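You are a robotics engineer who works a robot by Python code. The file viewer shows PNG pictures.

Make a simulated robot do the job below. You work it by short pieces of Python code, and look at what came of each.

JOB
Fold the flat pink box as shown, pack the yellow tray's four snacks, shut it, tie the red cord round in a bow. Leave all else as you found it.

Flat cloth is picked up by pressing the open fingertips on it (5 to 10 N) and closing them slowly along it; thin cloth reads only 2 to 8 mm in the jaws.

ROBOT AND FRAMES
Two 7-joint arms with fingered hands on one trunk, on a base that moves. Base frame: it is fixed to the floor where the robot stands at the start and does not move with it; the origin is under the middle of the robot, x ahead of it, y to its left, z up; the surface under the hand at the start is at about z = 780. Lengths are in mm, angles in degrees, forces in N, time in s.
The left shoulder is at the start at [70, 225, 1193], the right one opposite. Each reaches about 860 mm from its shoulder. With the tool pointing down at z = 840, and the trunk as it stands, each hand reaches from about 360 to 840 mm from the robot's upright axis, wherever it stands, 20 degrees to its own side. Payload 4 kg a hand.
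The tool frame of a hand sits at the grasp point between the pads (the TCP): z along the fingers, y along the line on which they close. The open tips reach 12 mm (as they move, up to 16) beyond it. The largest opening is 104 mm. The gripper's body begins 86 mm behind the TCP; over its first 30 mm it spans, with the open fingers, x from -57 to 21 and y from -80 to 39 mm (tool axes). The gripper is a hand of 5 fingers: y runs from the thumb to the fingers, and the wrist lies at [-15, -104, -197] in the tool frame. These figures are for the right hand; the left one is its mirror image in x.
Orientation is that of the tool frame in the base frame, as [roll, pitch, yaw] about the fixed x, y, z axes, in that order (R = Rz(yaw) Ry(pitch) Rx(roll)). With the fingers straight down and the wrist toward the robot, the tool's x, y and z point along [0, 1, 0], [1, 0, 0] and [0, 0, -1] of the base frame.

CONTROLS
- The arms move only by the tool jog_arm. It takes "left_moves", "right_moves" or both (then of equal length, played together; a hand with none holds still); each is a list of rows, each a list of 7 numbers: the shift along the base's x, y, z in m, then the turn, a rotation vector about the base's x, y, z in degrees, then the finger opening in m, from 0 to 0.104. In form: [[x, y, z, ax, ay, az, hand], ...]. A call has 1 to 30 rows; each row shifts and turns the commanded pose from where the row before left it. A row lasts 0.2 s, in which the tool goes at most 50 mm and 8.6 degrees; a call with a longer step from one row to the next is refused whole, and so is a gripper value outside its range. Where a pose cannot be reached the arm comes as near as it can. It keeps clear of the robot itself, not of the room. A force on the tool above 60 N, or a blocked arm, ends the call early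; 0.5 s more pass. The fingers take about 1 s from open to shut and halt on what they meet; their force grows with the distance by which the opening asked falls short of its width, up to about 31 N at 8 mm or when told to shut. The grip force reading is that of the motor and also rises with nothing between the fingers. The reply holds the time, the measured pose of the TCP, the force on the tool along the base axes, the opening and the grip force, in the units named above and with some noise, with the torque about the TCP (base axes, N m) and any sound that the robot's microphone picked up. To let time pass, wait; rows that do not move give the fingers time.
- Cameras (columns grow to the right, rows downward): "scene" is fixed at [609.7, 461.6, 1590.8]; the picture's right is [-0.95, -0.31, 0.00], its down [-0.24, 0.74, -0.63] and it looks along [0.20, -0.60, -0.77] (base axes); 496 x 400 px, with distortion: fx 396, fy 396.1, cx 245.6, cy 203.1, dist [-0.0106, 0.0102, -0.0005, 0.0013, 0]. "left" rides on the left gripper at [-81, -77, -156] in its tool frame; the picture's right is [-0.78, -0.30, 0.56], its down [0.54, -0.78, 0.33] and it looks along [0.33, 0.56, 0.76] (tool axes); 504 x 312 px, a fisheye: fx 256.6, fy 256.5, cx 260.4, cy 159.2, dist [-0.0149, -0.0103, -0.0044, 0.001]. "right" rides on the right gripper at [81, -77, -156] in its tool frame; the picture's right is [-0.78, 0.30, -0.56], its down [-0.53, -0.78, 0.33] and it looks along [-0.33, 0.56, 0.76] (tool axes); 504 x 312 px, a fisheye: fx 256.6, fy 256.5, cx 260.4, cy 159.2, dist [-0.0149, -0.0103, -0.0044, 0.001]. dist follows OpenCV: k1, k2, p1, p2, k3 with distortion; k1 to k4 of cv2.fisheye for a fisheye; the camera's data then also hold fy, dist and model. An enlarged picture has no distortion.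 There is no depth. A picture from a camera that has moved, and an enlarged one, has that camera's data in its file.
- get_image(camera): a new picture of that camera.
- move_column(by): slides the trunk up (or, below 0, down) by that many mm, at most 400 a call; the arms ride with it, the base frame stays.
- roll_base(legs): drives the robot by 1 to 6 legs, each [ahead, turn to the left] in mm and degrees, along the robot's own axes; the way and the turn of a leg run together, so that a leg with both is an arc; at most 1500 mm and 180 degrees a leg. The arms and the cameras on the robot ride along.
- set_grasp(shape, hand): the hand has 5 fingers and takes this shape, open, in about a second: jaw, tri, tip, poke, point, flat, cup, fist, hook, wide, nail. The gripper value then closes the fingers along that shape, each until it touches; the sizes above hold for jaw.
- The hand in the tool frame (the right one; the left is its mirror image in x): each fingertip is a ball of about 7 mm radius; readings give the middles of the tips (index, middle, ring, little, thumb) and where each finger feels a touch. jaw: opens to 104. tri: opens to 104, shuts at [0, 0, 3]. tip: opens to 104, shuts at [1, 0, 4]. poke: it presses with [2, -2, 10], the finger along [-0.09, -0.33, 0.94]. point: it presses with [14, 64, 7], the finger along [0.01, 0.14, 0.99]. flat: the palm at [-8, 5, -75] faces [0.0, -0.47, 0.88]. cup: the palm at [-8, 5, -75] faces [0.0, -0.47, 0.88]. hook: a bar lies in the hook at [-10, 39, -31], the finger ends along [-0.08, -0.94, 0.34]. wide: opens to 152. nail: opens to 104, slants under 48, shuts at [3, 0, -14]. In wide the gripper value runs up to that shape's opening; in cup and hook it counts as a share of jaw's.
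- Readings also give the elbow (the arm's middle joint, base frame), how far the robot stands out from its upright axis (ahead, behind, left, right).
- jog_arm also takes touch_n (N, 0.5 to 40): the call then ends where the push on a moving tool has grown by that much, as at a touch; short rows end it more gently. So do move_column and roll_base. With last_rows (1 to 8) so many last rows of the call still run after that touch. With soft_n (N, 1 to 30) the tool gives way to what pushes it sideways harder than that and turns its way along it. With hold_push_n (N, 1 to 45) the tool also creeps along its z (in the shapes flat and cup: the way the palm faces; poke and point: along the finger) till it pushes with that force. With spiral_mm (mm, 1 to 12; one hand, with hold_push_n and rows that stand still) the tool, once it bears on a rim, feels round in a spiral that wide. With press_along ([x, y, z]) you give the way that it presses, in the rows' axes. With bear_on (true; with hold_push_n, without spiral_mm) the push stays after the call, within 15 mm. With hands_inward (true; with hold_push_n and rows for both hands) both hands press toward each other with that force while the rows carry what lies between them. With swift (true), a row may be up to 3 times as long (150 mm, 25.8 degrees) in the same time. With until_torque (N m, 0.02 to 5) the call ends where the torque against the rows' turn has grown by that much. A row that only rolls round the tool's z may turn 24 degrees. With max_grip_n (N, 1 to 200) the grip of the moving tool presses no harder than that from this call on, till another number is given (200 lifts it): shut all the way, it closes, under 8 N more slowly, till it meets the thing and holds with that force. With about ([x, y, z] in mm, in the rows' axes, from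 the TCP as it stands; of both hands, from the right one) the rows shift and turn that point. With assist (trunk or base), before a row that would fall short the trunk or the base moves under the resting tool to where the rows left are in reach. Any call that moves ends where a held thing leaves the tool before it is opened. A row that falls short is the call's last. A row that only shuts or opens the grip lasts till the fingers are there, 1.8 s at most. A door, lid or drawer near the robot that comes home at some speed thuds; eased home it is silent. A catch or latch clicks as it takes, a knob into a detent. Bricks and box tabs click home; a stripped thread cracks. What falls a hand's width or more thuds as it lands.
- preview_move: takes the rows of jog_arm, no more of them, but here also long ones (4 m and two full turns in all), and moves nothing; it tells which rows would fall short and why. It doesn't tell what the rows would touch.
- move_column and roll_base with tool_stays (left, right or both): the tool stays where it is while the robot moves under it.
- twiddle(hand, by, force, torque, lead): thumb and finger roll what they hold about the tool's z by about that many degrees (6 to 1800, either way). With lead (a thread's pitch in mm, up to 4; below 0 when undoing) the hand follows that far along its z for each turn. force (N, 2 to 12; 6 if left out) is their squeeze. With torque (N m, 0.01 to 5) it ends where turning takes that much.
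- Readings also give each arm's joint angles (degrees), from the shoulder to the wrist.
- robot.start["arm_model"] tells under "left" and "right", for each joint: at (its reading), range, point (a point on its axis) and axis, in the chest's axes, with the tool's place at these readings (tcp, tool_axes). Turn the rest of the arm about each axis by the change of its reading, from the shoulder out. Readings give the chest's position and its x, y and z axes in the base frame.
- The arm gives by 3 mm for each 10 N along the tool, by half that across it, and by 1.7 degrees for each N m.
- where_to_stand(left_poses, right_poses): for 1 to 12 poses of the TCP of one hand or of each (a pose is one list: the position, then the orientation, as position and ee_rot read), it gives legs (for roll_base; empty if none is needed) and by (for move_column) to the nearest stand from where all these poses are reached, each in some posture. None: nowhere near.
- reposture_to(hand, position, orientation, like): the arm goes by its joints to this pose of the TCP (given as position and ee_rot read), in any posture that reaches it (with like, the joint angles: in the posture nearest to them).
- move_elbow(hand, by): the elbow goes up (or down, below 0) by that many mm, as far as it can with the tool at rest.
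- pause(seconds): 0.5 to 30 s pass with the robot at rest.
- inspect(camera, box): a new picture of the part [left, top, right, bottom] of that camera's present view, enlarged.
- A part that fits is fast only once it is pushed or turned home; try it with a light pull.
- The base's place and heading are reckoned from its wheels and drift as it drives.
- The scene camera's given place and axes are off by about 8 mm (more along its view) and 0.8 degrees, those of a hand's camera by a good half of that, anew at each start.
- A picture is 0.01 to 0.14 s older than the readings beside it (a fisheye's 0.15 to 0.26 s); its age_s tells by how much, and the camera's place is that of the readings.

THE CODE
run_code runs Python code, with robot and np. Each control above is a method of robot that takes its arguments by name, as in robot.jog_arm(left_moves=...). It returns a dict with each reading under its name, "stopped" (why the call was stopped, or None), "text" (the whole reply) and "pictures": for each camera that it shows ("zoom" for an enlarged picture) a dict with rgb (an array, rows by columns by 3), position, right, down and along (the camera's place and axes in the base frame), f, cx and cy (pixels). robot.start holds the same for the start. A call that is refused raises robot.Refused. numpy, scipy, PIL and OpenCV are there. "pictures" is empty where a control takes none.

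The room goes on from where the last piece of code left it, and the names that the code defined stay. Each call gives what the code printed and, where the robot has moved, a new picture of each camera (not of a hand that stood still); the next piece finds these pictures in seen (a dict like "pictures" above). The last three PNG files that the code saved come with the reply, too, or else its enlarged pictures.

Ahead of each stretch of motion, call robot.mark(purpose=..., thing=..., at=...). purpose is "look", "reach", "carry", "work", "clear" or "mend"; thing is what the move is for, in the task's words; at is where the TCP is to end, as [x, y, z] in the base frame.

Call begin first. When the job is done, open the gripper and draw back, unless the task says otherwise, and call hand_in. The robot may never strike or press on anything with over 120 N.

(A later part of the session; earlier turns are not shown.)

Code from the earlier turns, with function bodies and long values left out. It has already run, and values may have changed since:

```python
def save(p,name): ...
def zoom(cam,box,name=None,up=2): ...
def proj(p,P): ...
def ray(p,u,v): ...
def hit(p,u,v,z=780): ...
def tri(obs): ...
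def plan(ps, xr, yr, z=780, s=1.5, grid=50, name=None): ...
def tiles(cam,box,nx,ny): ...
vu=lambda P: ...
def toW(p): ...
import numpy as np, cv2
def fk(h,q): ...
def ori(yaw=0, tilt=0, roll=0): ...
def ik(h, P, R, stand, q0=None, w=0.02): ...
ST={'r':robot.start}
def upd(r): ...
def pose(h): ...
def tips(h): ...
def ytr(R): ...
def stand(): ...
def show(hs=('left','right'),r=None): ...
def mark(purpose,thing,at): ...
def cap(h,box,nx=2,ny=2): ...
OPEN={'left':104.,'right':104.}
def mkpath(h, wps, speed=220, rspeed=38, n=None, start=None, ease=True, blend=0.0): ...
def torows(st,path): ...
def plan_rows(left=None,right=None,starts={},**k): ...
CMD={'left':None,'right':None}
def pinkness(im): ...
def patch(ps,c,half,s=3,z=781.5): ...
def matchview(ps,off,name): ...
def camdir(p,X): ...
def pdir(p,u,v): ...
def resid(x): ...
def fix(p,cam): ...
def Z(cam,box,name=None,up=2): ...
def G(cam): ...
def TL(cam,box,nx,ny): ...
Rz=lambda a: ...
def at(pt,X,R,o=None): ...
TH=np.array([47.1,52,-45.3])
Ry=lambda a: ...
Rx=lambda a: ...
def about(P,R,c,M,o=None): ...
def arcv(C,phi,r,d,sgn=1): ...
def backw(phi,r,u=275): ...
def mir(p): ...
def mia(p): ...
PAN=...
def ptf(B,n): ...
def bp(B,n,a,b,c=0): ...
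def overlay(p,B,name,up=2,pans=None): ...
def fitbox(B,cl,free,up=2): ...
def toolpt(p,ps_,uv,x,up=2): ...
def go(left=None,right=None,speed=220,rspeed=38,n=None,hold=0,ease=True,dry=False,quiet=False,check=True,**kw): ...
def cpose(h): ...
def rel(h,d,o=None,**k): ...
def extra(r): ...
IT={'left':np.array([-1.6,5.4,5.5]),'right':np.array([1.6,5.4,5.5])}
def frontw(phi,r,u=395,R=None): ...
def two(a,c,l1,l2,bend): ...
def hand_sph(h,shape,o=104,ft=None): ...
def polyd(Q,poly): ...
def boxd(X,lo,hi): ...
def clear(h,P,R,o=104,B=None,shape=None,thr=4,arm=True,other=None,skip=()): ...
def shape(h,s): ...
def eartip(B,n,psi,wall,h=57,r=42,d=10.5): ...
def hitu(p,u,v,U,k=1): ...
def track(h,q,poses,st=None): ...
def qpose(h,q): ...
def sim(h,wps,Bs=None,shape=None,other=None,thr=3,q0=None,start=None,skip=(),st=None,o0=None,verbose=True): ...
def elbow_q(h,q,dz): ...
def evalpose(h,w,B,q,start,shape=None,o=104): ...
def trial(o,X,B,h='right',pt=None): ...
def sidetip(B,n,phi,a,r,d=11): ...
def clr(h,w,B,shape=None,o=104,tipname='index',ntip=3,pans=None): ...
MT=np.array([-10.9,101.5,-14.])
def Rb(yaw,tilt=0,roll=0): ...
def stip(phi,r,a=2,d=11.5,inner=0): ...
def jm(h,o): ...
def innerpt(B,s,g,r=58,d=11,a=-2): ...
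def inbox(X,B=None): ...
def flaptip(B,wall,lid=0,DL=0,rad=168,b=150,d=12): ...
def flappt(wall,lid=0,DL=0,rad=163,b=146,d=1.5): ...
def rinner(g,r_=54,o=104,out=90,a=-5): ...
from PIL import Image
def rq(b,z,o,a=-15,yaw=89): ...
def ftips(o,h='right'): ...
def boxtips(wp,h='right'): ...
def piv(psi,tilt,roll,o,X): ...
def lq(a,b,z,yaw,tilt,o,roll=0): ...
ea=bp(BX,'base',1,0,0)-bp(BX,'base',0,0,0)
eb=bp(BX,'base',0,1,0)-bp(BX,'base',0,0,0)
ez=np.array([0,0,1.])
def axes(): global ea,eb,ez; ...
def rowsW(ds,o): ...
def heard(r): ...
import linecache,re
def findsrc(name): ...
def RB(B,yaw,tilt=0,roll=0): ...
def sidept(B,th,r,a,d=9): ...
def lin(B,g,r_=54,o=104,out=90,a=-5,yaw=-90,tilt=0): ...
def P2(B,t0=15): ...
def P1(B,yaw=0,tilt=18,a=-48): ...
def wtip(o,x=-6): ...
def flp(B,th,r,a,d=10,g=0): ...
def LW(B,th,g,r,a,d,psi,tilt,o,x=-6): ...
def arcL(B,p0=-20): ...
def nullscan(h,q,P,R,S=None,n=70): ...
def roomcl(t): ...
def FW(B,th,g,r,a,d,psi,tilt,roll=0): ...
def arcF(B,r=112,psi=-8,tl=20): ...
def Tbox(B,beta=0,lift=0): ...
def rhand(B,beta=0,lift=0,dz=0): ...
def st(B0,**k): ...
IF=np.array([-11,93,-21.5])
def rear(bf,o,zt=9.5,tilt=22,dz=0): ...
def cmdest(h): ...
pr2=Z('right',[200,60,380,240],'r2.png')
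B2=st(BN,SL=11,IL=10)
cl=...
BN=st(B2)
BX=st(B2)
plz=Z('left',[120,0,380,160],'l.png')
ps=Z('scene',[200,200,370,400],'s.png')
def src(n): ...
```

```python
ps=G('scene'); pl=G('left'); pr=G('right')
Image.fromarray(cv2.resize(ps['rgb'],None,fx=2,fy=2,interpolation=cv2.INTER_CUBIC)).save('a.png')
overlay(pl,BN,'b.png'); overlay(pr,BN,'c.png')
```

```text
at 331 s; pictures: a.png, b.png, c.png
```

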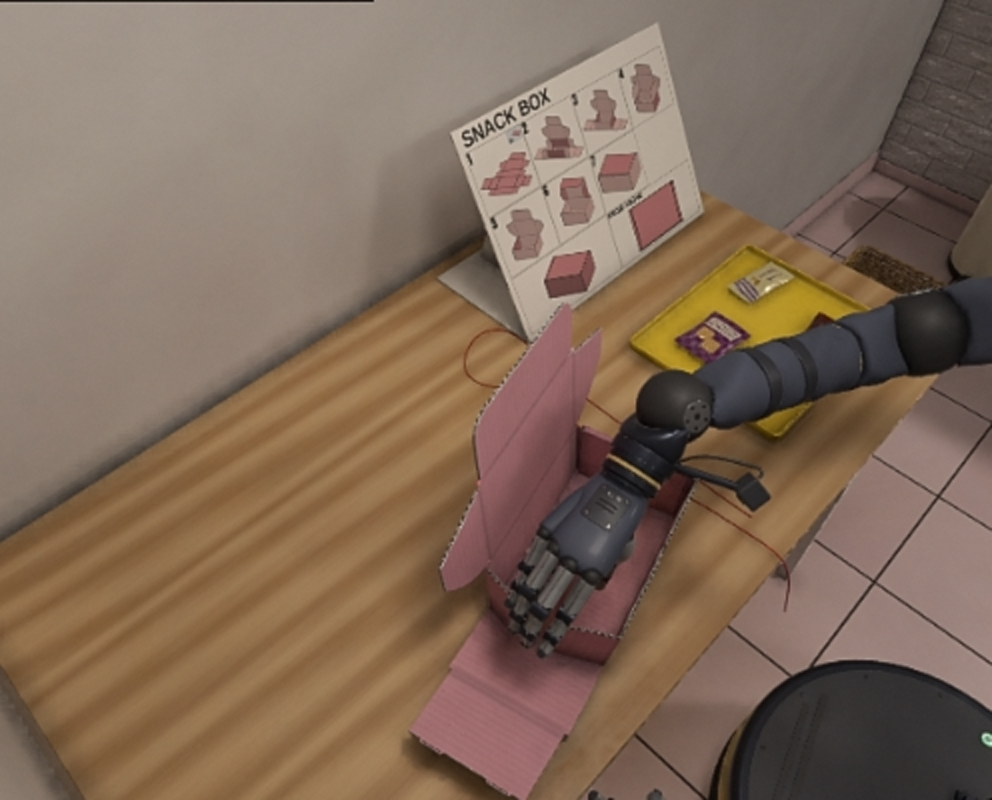

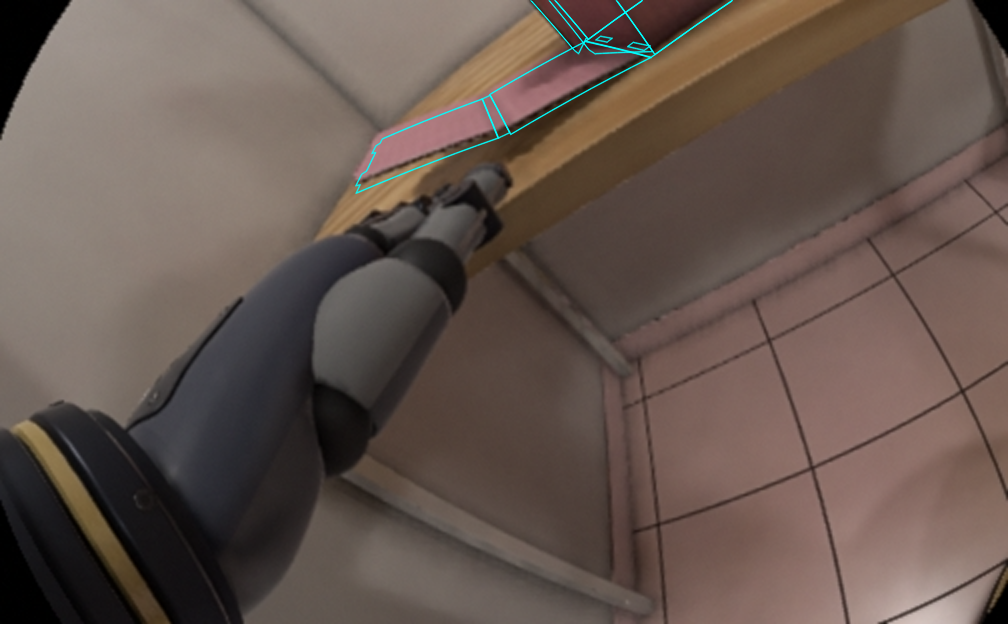

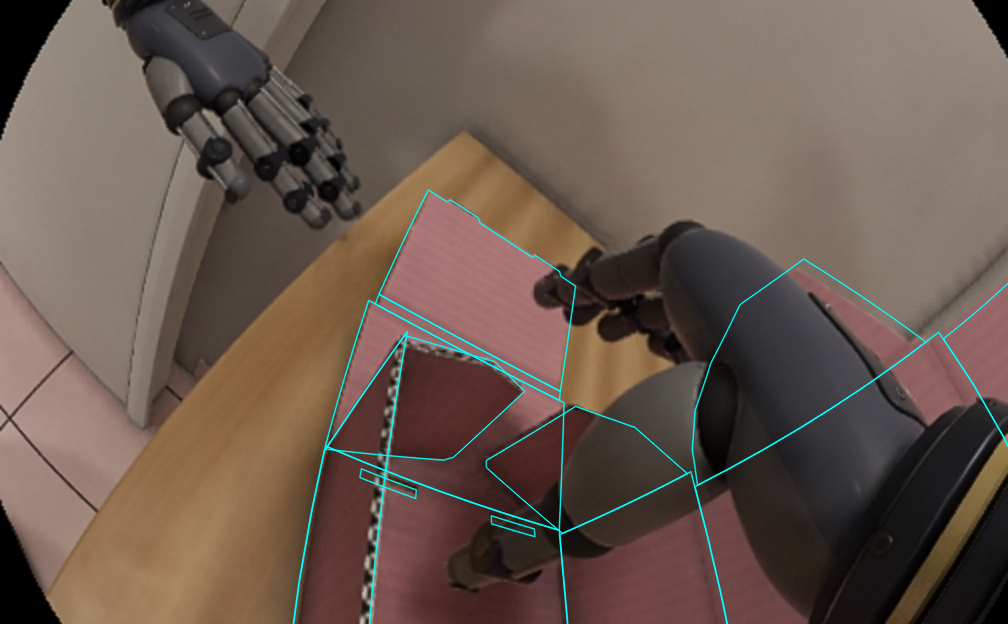

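```python
src('go')
w1=rear(147,104,dz=4); w2=rear(105,66,tilt=26)
print(boxtips(w1)); print(boxtips(w2)); print(boxtips(rear(126,85,tilt=24)))
sim('right',[w1,rear(147,104),rear(126,85,tilt=24),w2],[BN,BN,st(BN,FL=85,BL=85),st(BN,FL=100,BL=100)])
L0=at(IF,bp(BN,'base',-42,230,13),RB(BN,-9,23),104)
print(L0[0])
```

```text
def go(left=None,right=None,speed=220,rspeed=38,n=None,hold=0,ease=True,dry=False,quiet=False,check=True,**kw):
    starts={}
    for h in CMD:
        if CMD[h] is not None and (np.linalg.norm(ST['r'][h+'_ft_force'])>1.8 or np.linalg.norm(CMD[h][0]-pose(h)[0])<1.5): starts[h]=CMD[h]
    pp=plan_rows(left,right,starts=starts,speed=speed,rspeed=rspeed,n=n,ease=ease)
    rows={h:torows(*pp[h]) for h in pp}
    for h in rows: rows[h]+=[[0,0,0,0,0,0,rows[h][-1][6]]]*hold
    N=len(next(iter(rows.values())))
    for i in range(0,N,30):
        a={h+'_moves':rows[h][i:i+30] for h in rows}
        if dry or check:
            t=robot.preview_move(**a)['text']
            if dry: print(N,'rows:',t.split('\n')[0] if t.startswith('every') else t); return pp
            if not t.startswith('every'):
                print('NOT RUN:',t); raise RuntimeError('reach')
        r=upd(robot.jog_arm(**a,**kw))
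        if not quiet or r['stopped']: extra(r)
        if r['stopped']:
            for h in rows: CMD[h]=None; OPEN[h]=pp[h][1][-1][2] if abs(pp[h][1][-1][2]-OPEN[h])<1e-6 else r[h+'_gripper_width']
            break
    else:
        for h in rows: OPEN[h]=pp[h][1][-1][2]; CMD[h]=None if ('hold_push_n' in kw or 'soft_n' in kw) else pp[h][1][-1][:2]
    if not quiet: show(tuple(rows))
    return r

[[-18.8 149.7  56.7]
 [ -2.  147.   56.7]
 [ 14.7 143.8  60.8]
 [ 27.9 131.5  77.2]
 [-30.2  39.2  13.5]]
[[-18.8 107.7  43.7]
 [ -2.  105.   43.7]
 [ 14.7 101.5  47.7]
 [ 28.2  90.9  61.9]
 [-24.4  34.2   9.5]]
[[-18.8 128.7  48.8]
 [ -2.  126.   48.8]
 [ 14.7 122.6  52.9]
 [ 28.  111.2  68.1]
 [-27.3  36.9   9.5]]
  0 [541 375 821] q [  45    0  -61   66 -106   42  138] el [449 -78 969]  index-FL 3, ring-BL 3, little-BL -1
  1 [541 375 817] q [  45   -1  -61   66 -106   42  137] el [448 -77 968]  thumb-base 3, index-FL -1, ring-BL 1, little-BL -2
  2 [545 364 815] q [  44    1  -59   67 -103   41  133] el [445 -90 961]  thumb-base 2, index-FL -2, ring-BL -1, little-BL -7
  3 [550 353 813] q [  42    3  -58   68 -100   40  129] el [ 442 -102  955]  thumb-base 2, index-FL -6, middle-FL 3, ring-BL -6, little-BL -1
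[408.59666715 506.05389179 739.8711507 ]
at 331 s; pictures: none, as the robot has not moved
```

```python
w1=rear(148,104,dz=4)
mark('reach','left ears of the pink box',w1[0])
r=go(right=[w1],speed=80,touch_n=5)
print(boxtips((*pose('right'),104)))
print([l for l in r['text'].split('\n') if 'touch' in l.lower()])
```

```text
>>  right_touch: [-, -, -, [-43.8, 48.7, -17.5], -]
R [540.9 377.3 820.9] ytr [95.5 21.8 -0.1] F [0.7 0.9 0. ] w 98.8 g 0.0 el [446 -75 968] q [  45   -1  -61   66 -107   42  138]
[[-18.  151.5  56.1]
 [ -1.3 148.8  56.1]
 [ 15.4 145.5  60.2]
 [ 28.6 133.2  76.7]
 [-29.7  40.9  13.3]]
['right_touch: [-, -, -, [-43.8, 48.7, -17.5], -]']
at 333 s; pictures: scene, right
```

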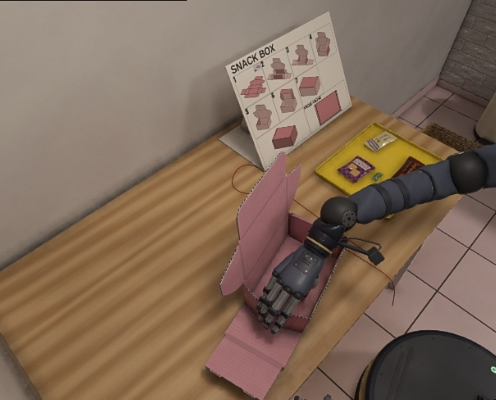

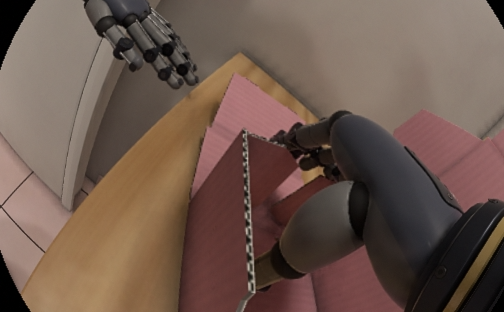

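```python
mark('work','left ears of the pink box',rear(105,66,tilt=26)[0])
r=upd(robot.jog_arm(right_moves=rowsW([(0,0,-2),(0,0,-2),(0,0,-1),(0,0,0),(0,0,0)],104),hold_push_n=10,bear_on=True)); extra(r); CMD['right']=None; show(('right',))
print(tips('right')); print(inbox(np.array(tips('right'))) if np.ndim(tips('right'))==2 else '')
```

```text
>>  right_still pressing with: 10 | right_touch: [-, -, -, -, [3.7, -67.7, 5.9]] | Lmean [ 0.15 -0.1   0.21] | Rmean [-0.17  0.21 11.09]
R [541.5 380.9 813.5] ytr [95.4 20.9 -0.1] F [ 1.  -0.3 10.2] w 103.9 g 0.0 el [449 -69 968] q [  46   -2  -61   64 -107   42  137]
[[529.75501923 435.9107445  831.81337549]
 [547.39980517 437.33298998 831.64382626]
 [564.23601262 438.73836991 835.24202388]
 [579.83728363 430.64778415 852.0765944 ]
 [547.28650852 325.56924917 791.92338563]]
[[-17.  154.5  48.8]
 [  0.4 151.4  48.6]
 [ 17.  148.5  52.2]
 [ 30.1 136.7  69.1]
 [-27.9  43.3   8.9]]
at 335 s; pictures: scene, right
```

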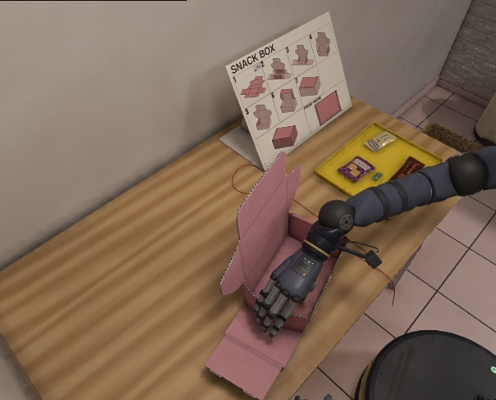

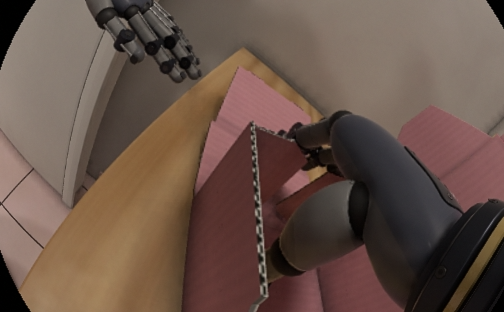

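```python
P0,R0=pose('right'); X=P0+R0@ftips(104)[4]
wps=[]
for s in (0.25,0.5,0.75,1):
    o=104-42*s; R=RB(BN,81,20.9+4.5*s); wps.append(at(ftips(o)[4],X,R,o))
print(boxtips(wps[-1]))
CMD['right']=None
r=go(right=wps,n=8,hold=2,hold_push_n=10,bear_on=True)
print(inbox(np.array(tips('right'))))
pr=G('right'); overlay(pr,st(BN,FL=100,BL=100),'c.png')
Z('scene',[190,270,340,400],'a.png')
```

```text
[[-23.3 114.1  38.4]
 [ -6.5 111.5  38.4]
 [ 10.2 108.   42.5]
 [ 23.7  97.8  56.6]
 [-28.4  43.8   6.8]]
  >>  right_still pressing with: 10 | right_touch: [[11.3, 38.3, -36.5], -, -, [-46.1, 49.5, -23.1], [2.6, -46.1, 12.2]] | Lmean [ 0.15 -0.04  0.12] | Rmean [-0.04  0.06 13.34]
R [542.  359.8 813.6] ytr [95.8 25.8  0. ] F [-0.7  0.5 11.5] w 86.1 g 4.9 el [440 -98 956] q [  42    2  -58   68 -102   40  130]
[[-24.1 123.1  46.6]
 [ -6.4 122.5  48.8]
 [  9.1 115.5  50.5]
 [ 24.5 113.8  72.1]
 [-29.6  44.3   8.8]]
at 337 s; pictures: scene, right, c.png, a.png
```

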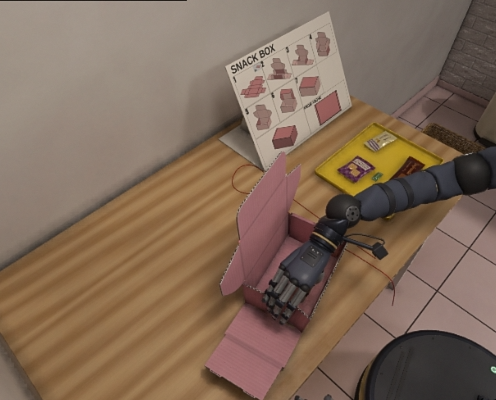

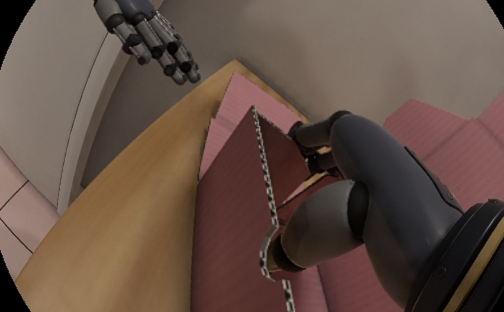

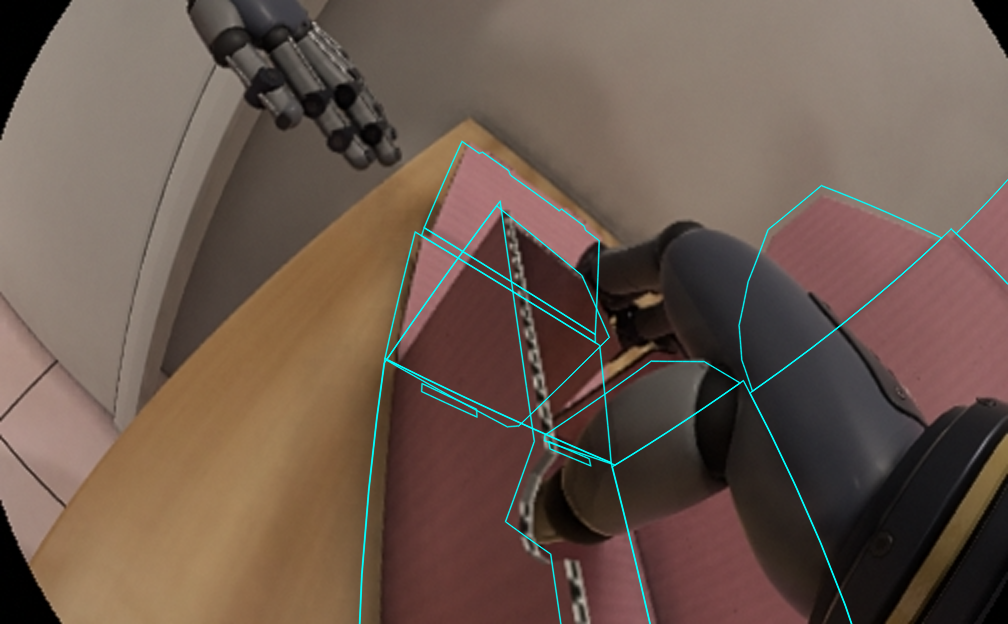

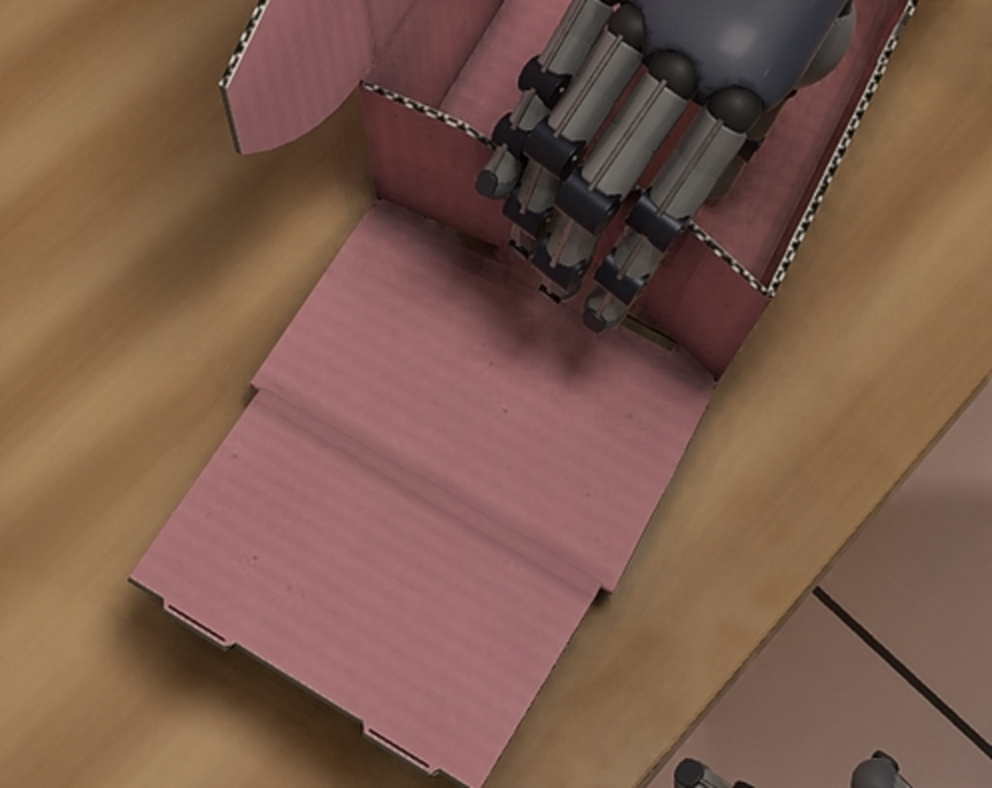

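```python
pz=Z('scene',[190,270,340,400],'a.png')
print(pz['rgb'].shape)
B1=st(BN,FL=95,BL=92)
fitbox(B1,[(pz,(363,83),'B',(150.5,105.3)),(pz,(770,296),'F',(-150.5,105.3)),(pz,(378,200),'base',(67.5,108)),(pz,(718,380),'base',(-67.5,108)),(pz,(130,579),'IL',(62,279.5)),(pz,(252,386),'SL',(68.5,192)),(pz,(612,593),'SL',(-68.5,192))],['x','y','yaw','F','B','SL','IL'])
for n,uv in (('BL',(493,143)),('FL',(692,225))):
    print(n,inbox(hit(pz,(uv[0]+.5)/2-.5,(uv[1]+.5)/2-.5,783+79.5),B1))
overlay(pz,B1,'a.png')
```

```text
(394, 496, 3)
{'x': 590.7, 'y': 293.0, 'yaw': 15.7, 'F': 84.5, 'B': 85.8, 'SL': 7.5, 'IL': 15.9} res [1.2 1.8 1.1 1.5 0.7 0.3 1.1]
BL [ 25.9 102.8  79.5]
FL [-43.5  96.3  79.5]
at 337 s; pictures: a.png
```

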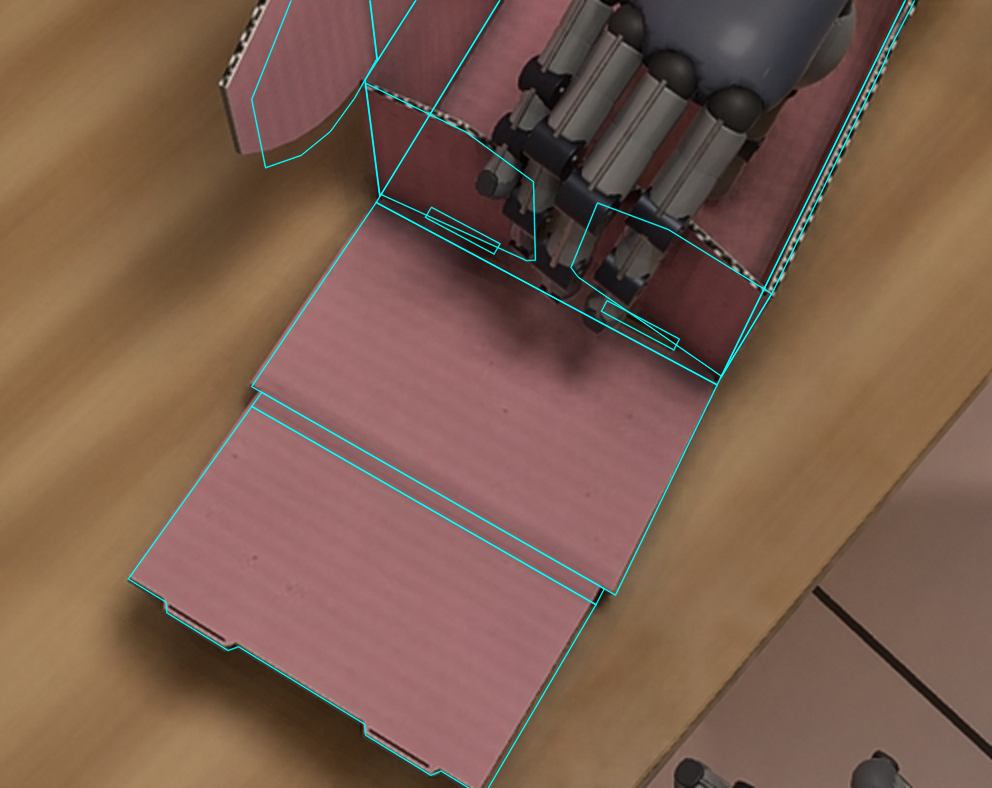

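```python
BN=st(BN,x=588.5,y=292,yaw=15.1,F=85,B=85.3,SL=8,IL=14); BX=BN
P0,R0=pose('right'); X=P0+R0@ftips(62)[4]
wps=[at(ftips(62-30*s)[4],X,R0,62-30*s) for s in (0.5,1)]
OPEN['right']=62; CMD['right']=None
r=go(right=wps,n=6,hold=2,hold_push_n=10,bear_on=True)
print(inbox(np.array(tips('right'))))
pr=G('right'); overlay(pr,st(BN,FL=115,BL=110),'c.png')
pz=Z('scene',[190,270,340,400]); overlay(pz,st(BN,FL=115,BL=110),'a.png')
```

```text
>>  right_still pressing with: 10 | right_touch: [[14.0, 31.7, -45.0], -, -, [-46.4, 48.8, -29.4], [4.3, -25.2, 11.9]] | Lmean [-0.22 -0.05  0.21] | Rmean [ 0.62 -0.65  8.1 ]
R [544.  344.6 803.4] ytr [95.9 26.5 -0.1] F [0.2 0.1 5.5] w 39.7 g 5.0 el [ 436 -109  949] q [  40    4  -58   70 -100   40  128]
[[-30.2  88.1  28.3]
 [-14.7  86.1  29.9]
 [  0.7  79.   31.6]
 [ 18.8  98.9  64.5]
 [-32.5  43.5   8.5]]
at 340 s; pictures: scene, right, c.png, a.png
```

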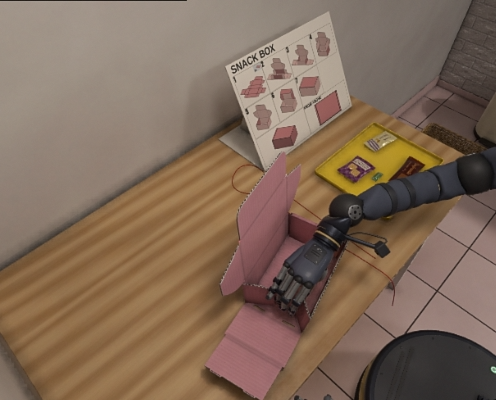

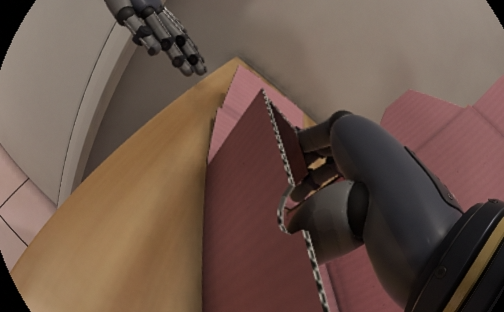

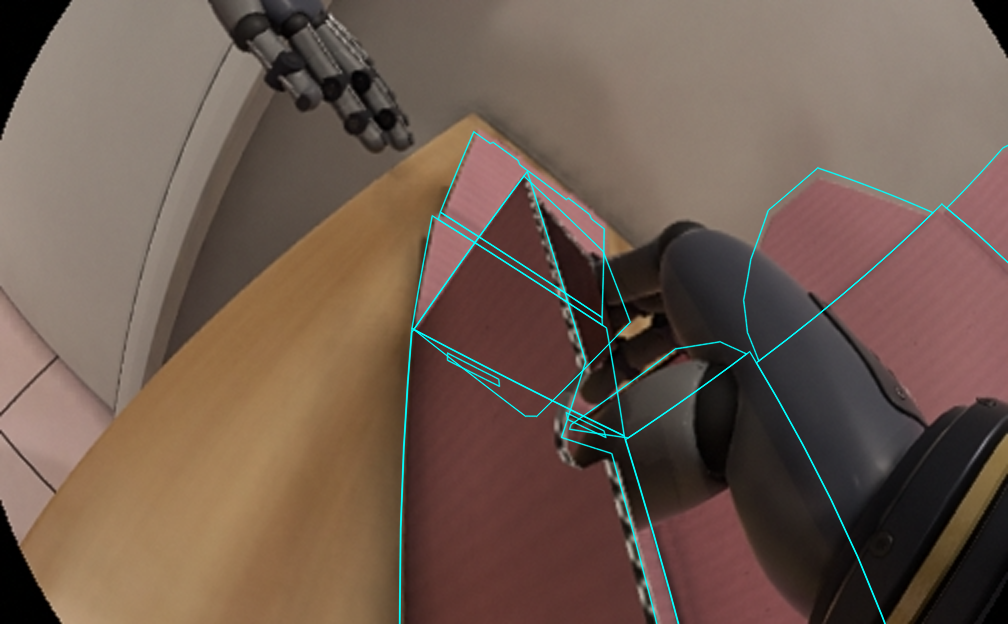

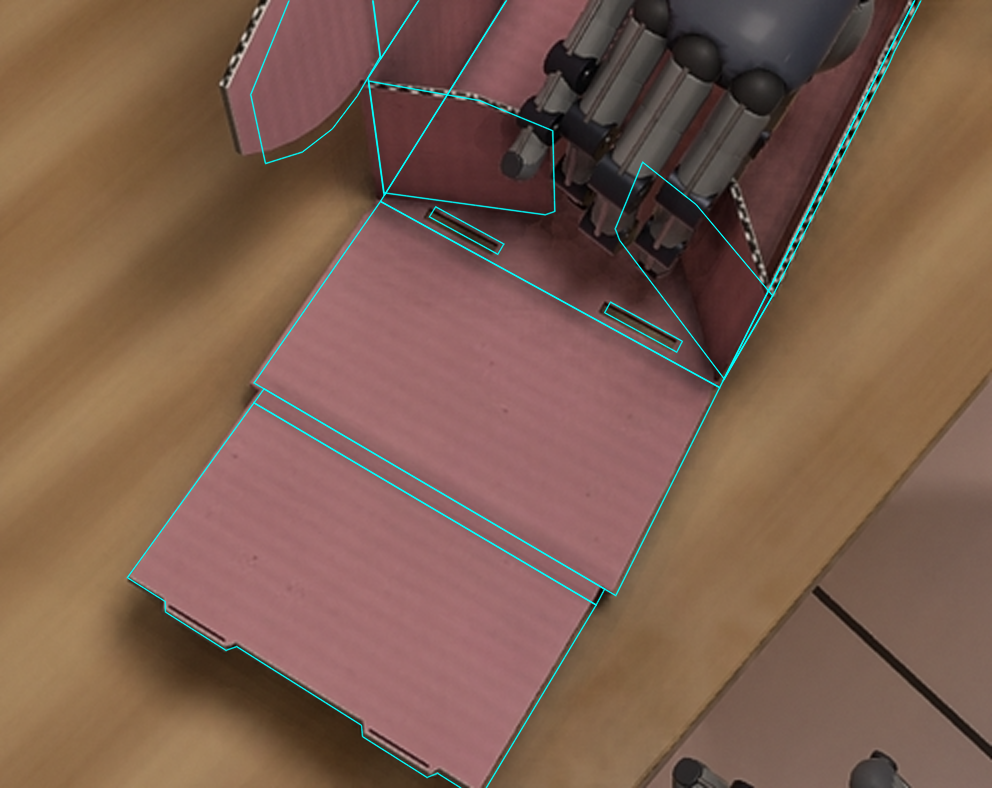

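```python
src('findsrc')
```

```text
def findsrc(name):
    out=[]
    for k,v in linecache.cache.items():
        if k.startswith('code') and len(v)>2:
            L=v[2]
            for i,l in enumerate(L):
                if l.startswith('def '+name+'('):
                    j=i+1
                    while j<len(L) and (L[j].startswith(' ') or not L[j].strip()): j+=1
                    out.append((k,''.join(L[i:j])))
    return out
at 340 s; pictures: none, as the robot has not moved
```

```python
def grep(s,n=6):
    out=[]
    for k,v in linecache.cache.items():
        if k.startswith('code') and len(v)>2 and any(s in l for l in v[2]): out.append((int(k[4:]),''.join(v[2])))
    return sorted(out)[-n:]
for k,t in grep('FW(B',5)[:-1]: print('#####',k); print(t[:1800])
```

```text
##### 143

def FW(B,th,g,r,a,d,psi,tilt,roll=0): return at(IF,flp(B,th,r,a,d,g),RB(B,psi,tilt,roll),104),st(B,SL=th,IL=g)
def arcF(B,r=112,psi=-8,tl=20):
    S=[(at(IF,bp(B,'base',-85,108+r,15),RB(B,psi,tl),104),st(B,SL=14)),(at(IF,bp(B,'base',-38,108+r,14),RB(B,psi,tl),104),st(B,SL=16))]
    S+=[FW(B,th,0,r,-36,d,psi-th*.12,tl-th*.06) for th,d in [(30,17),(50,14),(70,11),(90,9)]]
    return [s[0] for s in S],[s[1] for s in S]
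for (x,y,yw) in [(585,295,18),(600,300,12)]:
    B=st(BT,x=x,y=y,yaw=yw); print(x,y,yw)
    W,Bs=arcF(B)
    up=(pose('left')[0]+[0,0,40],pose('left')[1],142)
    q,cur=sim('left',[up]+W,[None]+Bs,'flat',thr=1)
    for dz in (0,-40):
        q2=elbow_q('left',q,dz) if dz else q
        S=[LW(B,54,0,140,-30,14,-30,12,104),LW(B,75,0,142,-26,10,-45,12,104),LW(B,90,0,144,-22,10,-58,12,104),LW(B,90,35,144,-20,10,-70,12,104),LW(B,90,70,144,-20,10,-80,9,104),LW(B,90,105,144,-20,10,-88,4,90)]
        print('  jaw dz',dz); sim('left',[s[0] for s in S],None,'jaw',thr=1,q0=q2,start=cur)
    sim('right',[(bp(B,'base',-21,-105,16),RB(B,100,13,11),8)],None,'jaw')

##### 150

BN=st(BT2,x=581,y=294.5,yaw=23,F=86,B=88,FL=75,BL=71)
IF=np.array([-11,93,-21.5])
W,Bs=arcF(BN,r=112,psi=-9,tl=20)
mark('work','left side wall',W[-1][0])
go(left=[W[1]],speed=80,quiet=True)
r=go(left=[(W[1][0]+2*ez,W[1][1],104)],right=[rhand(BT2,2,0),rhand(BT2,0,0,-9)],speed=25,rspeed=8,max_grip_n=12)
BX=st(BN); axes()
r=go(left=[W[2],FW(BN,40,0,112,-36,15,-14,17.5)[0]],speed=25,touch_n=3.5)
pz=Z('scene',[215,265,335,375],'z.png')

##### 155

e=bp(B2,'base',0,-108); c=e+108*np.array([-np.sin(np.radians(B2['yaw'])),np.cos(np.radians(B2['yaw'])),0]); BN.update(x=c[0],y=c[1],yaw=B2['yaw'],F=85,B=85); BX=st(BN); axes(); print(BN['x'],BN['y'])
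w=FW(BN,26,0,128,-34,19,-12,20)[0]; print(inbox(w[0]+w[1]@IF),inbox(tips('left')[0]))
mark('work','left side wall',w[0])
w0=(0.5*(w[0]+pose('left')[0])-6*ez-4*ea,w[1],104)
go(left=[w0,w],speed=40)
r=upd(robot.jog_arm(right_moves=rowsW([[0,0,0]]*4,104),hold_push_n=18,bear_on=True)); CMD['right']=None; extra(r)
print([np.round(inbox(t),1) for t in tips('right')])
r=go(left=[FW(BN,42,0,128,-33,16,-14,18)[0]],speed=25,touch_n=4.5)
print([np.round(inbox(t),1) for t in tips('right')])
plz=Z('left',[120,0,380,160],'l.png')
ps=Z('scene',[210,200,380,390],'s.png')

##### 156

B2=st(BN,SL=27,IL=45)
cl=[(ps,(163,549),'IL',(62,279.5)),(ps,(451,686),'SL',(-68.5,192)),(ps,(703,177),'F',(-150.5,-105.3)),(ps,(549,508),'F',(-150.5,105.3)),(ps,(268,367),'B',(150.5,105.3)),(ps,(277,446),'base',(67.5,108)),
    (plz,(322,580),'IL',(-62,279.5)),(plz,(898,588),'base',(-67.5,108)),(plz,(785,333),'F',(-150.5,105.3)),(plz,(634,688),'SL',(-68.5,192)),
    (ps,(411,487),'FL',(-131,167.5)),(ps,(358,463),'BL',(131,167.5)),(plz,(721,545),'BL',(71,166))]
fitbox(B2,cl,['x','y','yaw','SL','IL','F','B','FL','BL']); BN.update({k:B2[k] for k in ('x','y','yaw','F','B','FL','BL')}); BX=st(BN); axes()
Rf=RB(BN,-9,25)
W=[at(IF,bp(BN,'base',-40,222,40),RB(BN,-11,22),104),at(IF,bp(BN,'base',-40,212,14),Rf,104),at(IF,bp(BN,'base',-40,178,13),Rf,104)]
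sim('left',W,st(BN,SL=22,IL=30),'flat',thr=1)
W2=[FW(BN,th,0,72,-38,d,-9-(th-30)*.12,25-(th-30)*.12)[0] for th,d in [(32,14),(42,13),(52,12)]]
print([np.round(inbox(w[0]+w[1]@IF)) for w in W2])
at 340 s; pictures: none, as the robot has not moved
```

```python
BX=BN; axes()
Bc=st(BN,FL=135,BL=112)
print(inbox(pose('left')[0]+pose('left')[1]@IF))
def arcF2(B,r=108,psi=-9,tl=21):
    S=[(at(IF,bp(B,'base',-85,108+r+4,14),RB(B,psi,tl),104),st(B,SL=8)),(at(IF,bp(B,'base',-38,108+r,14),RB(B,psi,tl),104),st(B,SL=14))]
    S+=[FW(B,th,0,r,-36,d,psi-th*.14,tl-th*.06) for th,d in [(30,17),(45,15),(60,12),(75,9),(90,5)]]
    return [s[0] for s in S],[s[1] for s in S]
W,Bs=arcF2(Bc)
q,cur=sim('left',W,Bs,'flat',other=(*pose('right'),35,'jaw'),thr=2)
for w in W: print(inbox(w[0]+w[1]@IF), inbox(w[0]+w[1]@(TH*[-1,1,1])))
```

```text
[-115.2  231.4   16.3]
  0 [369 485 744] q [-39  42   7 114  32 -16   7] el [-92 449 991]  
  1 [416 493 744] q [-28  42   2 110  32 -20   7] el [-52 459 968]  index-IL -8, middle-IL -3
  2 [418 494 770] q [-28  51   2 113  38 -22   8] el [ -47  495 1000]  index-IL -10, middle-IL -1
  3 [421 482 798] q [-29  53   3 117  40 -26  10] el [ -44  507 1012]  upper-handle 35, index-IL -7
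  4 [427 463 821] q [-27  55   3 122  40 -32  11] el [ -38  513 1015]  upper-handle 27, fore-handle 33, index-IL -4
  5 [434 440 836] q [-24  55   1 125  39 -37  13] el [ -27  516 1011]  upper-handle 22, fore-handle 33, index-IL -3
  6 [442 412 844] q [-18  53  -3 128  37 -42  14] el [-11 514 998]  upper-handle 22, index-IL -7
[-85. 220.  14.] [-136.9  191.7   21.5]
[-38. 216.  14.] [-89.9 187.7  21.5]
[-36.  210.   37.8] [-89.6 185.5  46.8]
[-36.  195.   64.3] [-90.3 172.4  74. ]
[-36.  172.4  86. ] [-90.9 151.8  96.5]
[-36.  144.6 100.5] [-91.5 126.  111.7]
[-36.  113.  106.5] [-92.   96.3 118.4]
at 340 s; pictures: none, as the robot has not moved
```

```python
q0=np.array(ST['r']['left_joint angles'],float)
for dz in (-40,-80):
    q1=elbow_q('left',q0,dz); print('dz',dz,np.round(q1))
    q,cur=sim('left',W,None,'flat',q0=q1,thr=2)
    back=(cur[0]+60*eb+25*ez-10*ea,RB(BN,-30,14),104)
    q,cur=sim('left',[back],None,'flat',q0=q,start=cur)
    B=BN
    S=[LW(B,54,0,140,-30,14,-30,12,104),LW(B,75,0,142,-26,10,-45,12,104),LW(B,90,0,144,-22,10,-58,12,104),LW(B,90,35,144,-20,10,-70,12,104),LW(B,90,70,144,-20,10,-80,9,104),LW(B,90,105,144,-20,10,-88,4,90)]
    print('  jaw'); sim('left',[s[0] for s in S],None,'jaw',thr=1,q0=q,start=cur)
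```

```text
dz -40 [-41.  25.  19. 117.  52. -25. -25.]
  0 [369 485 744] q [-35  27  15 114  52 -27 -25] el [-88 382 946]  
  1 [416 493 744] q [-26  26  13 110  48 -32 -22] el [-45 387 920]  
  2 [418 494 770] q [-25  31  14 113  52 -37 -21] el [-43 414 932]  
  3 [421 482 798] q [-24  33  14 117  51 -42 -18] el [-41 422 935]  
  4 [427 463 821] q [-23  33  14 122  49 -48 -14] el [-33 428 934]  
  5 [434 440 836] q [-20  33  12 125  46 -52 -11] el [-22 430 930]  
  6 [442 412 844] q [-17  32   8 128  42 -56  -9] el [ -8 428 923]  
  0 [417 467 869] q [-21  45  18 123  67 -56 -22] el [-26 484 974]  
  jaw
  0 [452 500 878] q [-10  50  12 114  70 -58 -22] el [ 17 512 983]  fore-handle 20, upper-handle 27
  1 [475 469 907] q [  3  53   3 110  81 -65 -32] el [ 60 533 995]  upper-handle 4, fore-handle 7
  2 [498 444 917] q [ 16  50  -6 104  87 -73 -42] el [107 536 995]  upper-handle 2, fore-handle 5
  3 [519 419 913] q [ 25  46 -13  97  90 -80 -52] el [153 527 990]  upper-handle 4, fore-handle 12
  4 [534 399 893] q [ 33  41 -21  90  88 -85 -59] el [192 515 989]  upper-handle 21
  5 [547 387 867] q [ 38  37 -27  84  85 -89 -66] el [223 503 991]  
dz -80 [-35.  10.  28. 117.  58. -39. -43.]
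  0 [369 485 744] q [-29  12  25 114  57 -41 -43] el [-56 308 905]  
  1 [416 493 744] q [-21  12  23 110  51 -44 -39] el [-13 321 887]  
  2 [418 494 770] q [-20  16  23 113  52 -50 -36] el [-11 345 891]  
  3 [421 482 798] q [-19  18  23 117  51 -55 -32] el [ -8 353 892]  
  4 [427 463 821] q [-17  18  21 122  48 -60 -28] el [ -1 359 891]  
  5 [434 440 836] q [-16  18  19 125  46 -64 -25] el [  8 360 889]  
  6 [442 412 844] q [-14  18  15 128  42 -67 -22] el [ 19 357 885]  
  0 [417 467 869] q [-13  29  24 123  62 -72 -31] el [ 10 419 912]  
  jaw
  0 [452 500 878] q [ -4  33  20 114  62 -75 -30] el [ 52 453 921]  
  1 [475 469 907] q [  6  37  13 110  72 -81 -36] el [ 92 480 937]  
  2 [498 444 917] q [ 16  38   5 104  77 -86 -44] el [133 491 948]  
  3 [519 419 913] q [ 24  35  -2  97  81 -91 -53] el [172 489 954]  
  4 [534 399 893] q [ 30  33 -10  90  80 -94 -60] el [205 482 960]  
  5 [547 387 867] q [ 34  30 -17  84  76 -96 -67] el [230 474 966]
at 340 s; pictures: none, as the robot has not moved
```

```python
mark('reach','left side wall of the pink box',W[1][0])
r=upd(robot.move_elbow(hand='left',by=-75)); extra(r); show(('left',))
CMD['left']=None
sim('left',W,None,'flat',thr=2)
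r=go(left=W[:2],speed=80,quiet=True)
mark('work','left side wall of the pink box',W[-1][0])
r=go(left=W[2:4],speed=60,touch_n=5)
show(('right',))
pz=Z('scene',[190,250,350,400],'a.png')
```

```text
>>  right_still pressing with: 10 | right_touch: [[14.4, 28.8, -49.3], -, -, [-46.0, 46.1, -35.6], [3.2, -17.0, 8.9]]
L [336.6 483.6 746.2] ytr [ 9.1 20.8  0.1] F [-0.  -0.1  0.1] w 0.2 g 0.1 el [-87 305 926] q [-36  13  25 117  58 -36 -40]
  0 [369 485 744] q [-31  15  23 114  57 -38 -40] el [-66 324 913]  
  1 [416 493 744] q [-22  15  20 109  51 -41 -36] el [-22 335 894]  
  2 [418 494 770] q [-21  20  21 112  53 -47 -34] el [-20 359 899]  
  3 [421 482 798] q [-20  21  21 117  51 -53 -29] el [-17 368 900]  
  4 [427 463 821] q [-18  22  20 121  49 -57 -25] el [-10 373 900]  
  5 [434 440 836] q [-17  22  17 125  46 -62 -22] el [  0 375 897]  
  6 [442 412 844] q [-15  21  13 127  42 -65 -19] el [ 11 372 892]  
  >>  left_touch: [[-18.1, 90.0, -43.5], -, -, -, -] | right_still pressing with: 10 | right_touch: [[14.0, 30.2, -49.1], -, -, [-46.2, 44.4, -36.0], [4.0, -19.0, 10.8]]
L [420.7 483.6 797.2] ytr [ 0.2 18.6 -0.3] F [0.1 1.5 0.4] w 96.0 g 0.1 el [-17 369 902] q [-21  21  21 117  51 -52 -29]
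R [542.6 347.5 801.5] ytr [95.6 26.6  0. ] F [ 0.8 -0.5 11.4] w 30.7 g 0.2 el [ 435 -106  946] q [  40    4  -58   69 -100   40  127]
at 346 s; pictures: scene, right, left, a.png
```

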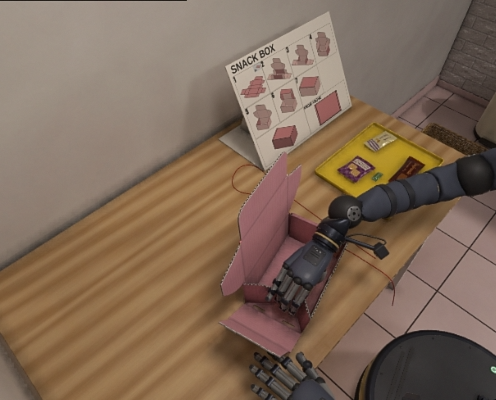

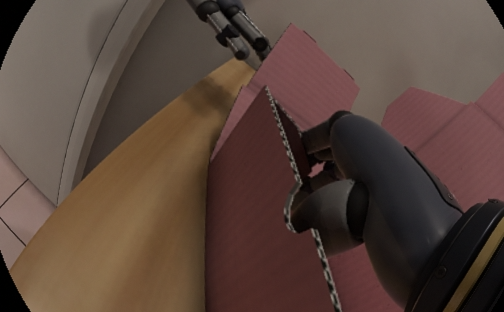

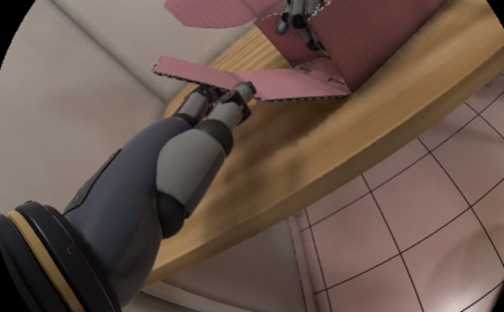

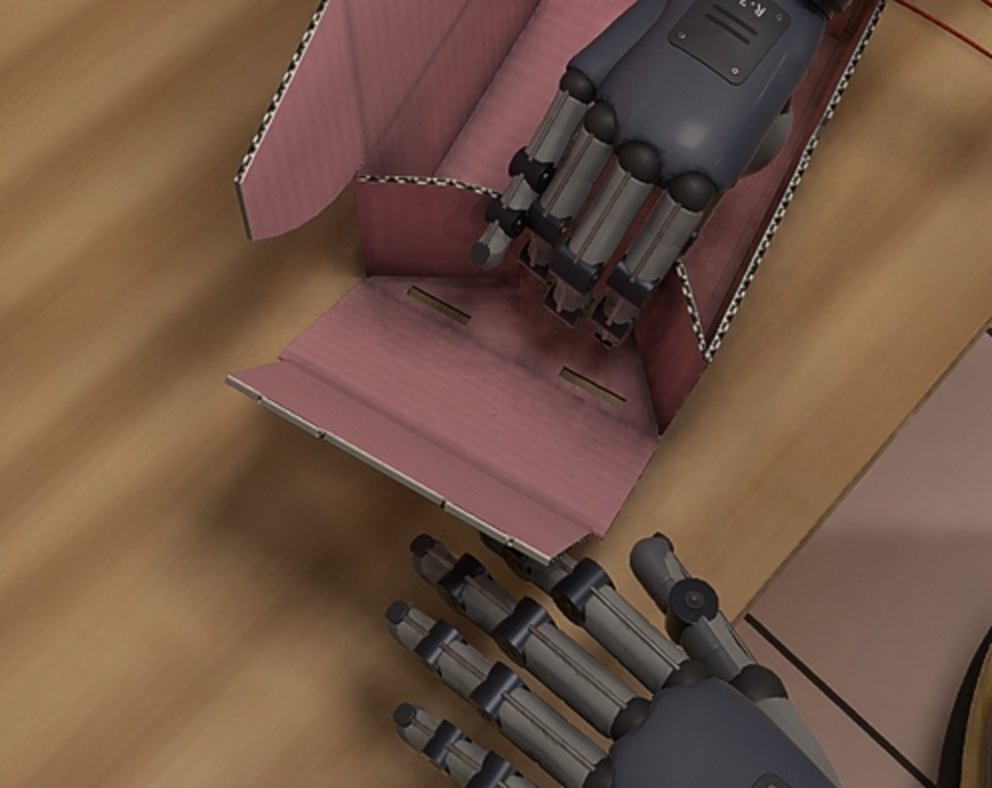

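```python
r=go(left=W[4:],speed=60,touch_n=3.5)
show(('right',))
pz=Z('scene',[190,230,350,380],'a.png')
plz=Z('left',[130,0,400,170],'b.png')
```

```text
>>  left_touch: [[-17.4, 100.8, -22.1], -, -, -, -] | right_still pressing with: 10 | right_touch: [[14.5, 29.7, -49.4], -, -, [-45.8, 43.9, -36.4], [4.2, -18.8, 11.0]]
L [441.6 413.4 843.3] ytr [-6.8 15.8  0.1] F [-0.2  0.8  0.1] w 96.0 g 0.1 el [  9 372 893] q [-15  21  14 128  43 -64 -20]
R [542.5 347.6 801.5] ytr [95.7 26.6  0. ] F [ 0.4 -1.  10.4] w 30.5 g 1.2 el [ 435 -106  946] q [  40    4  -58   69 -100   40  127]
at 351 s; pictures: scene, left, a.png, b.png
```

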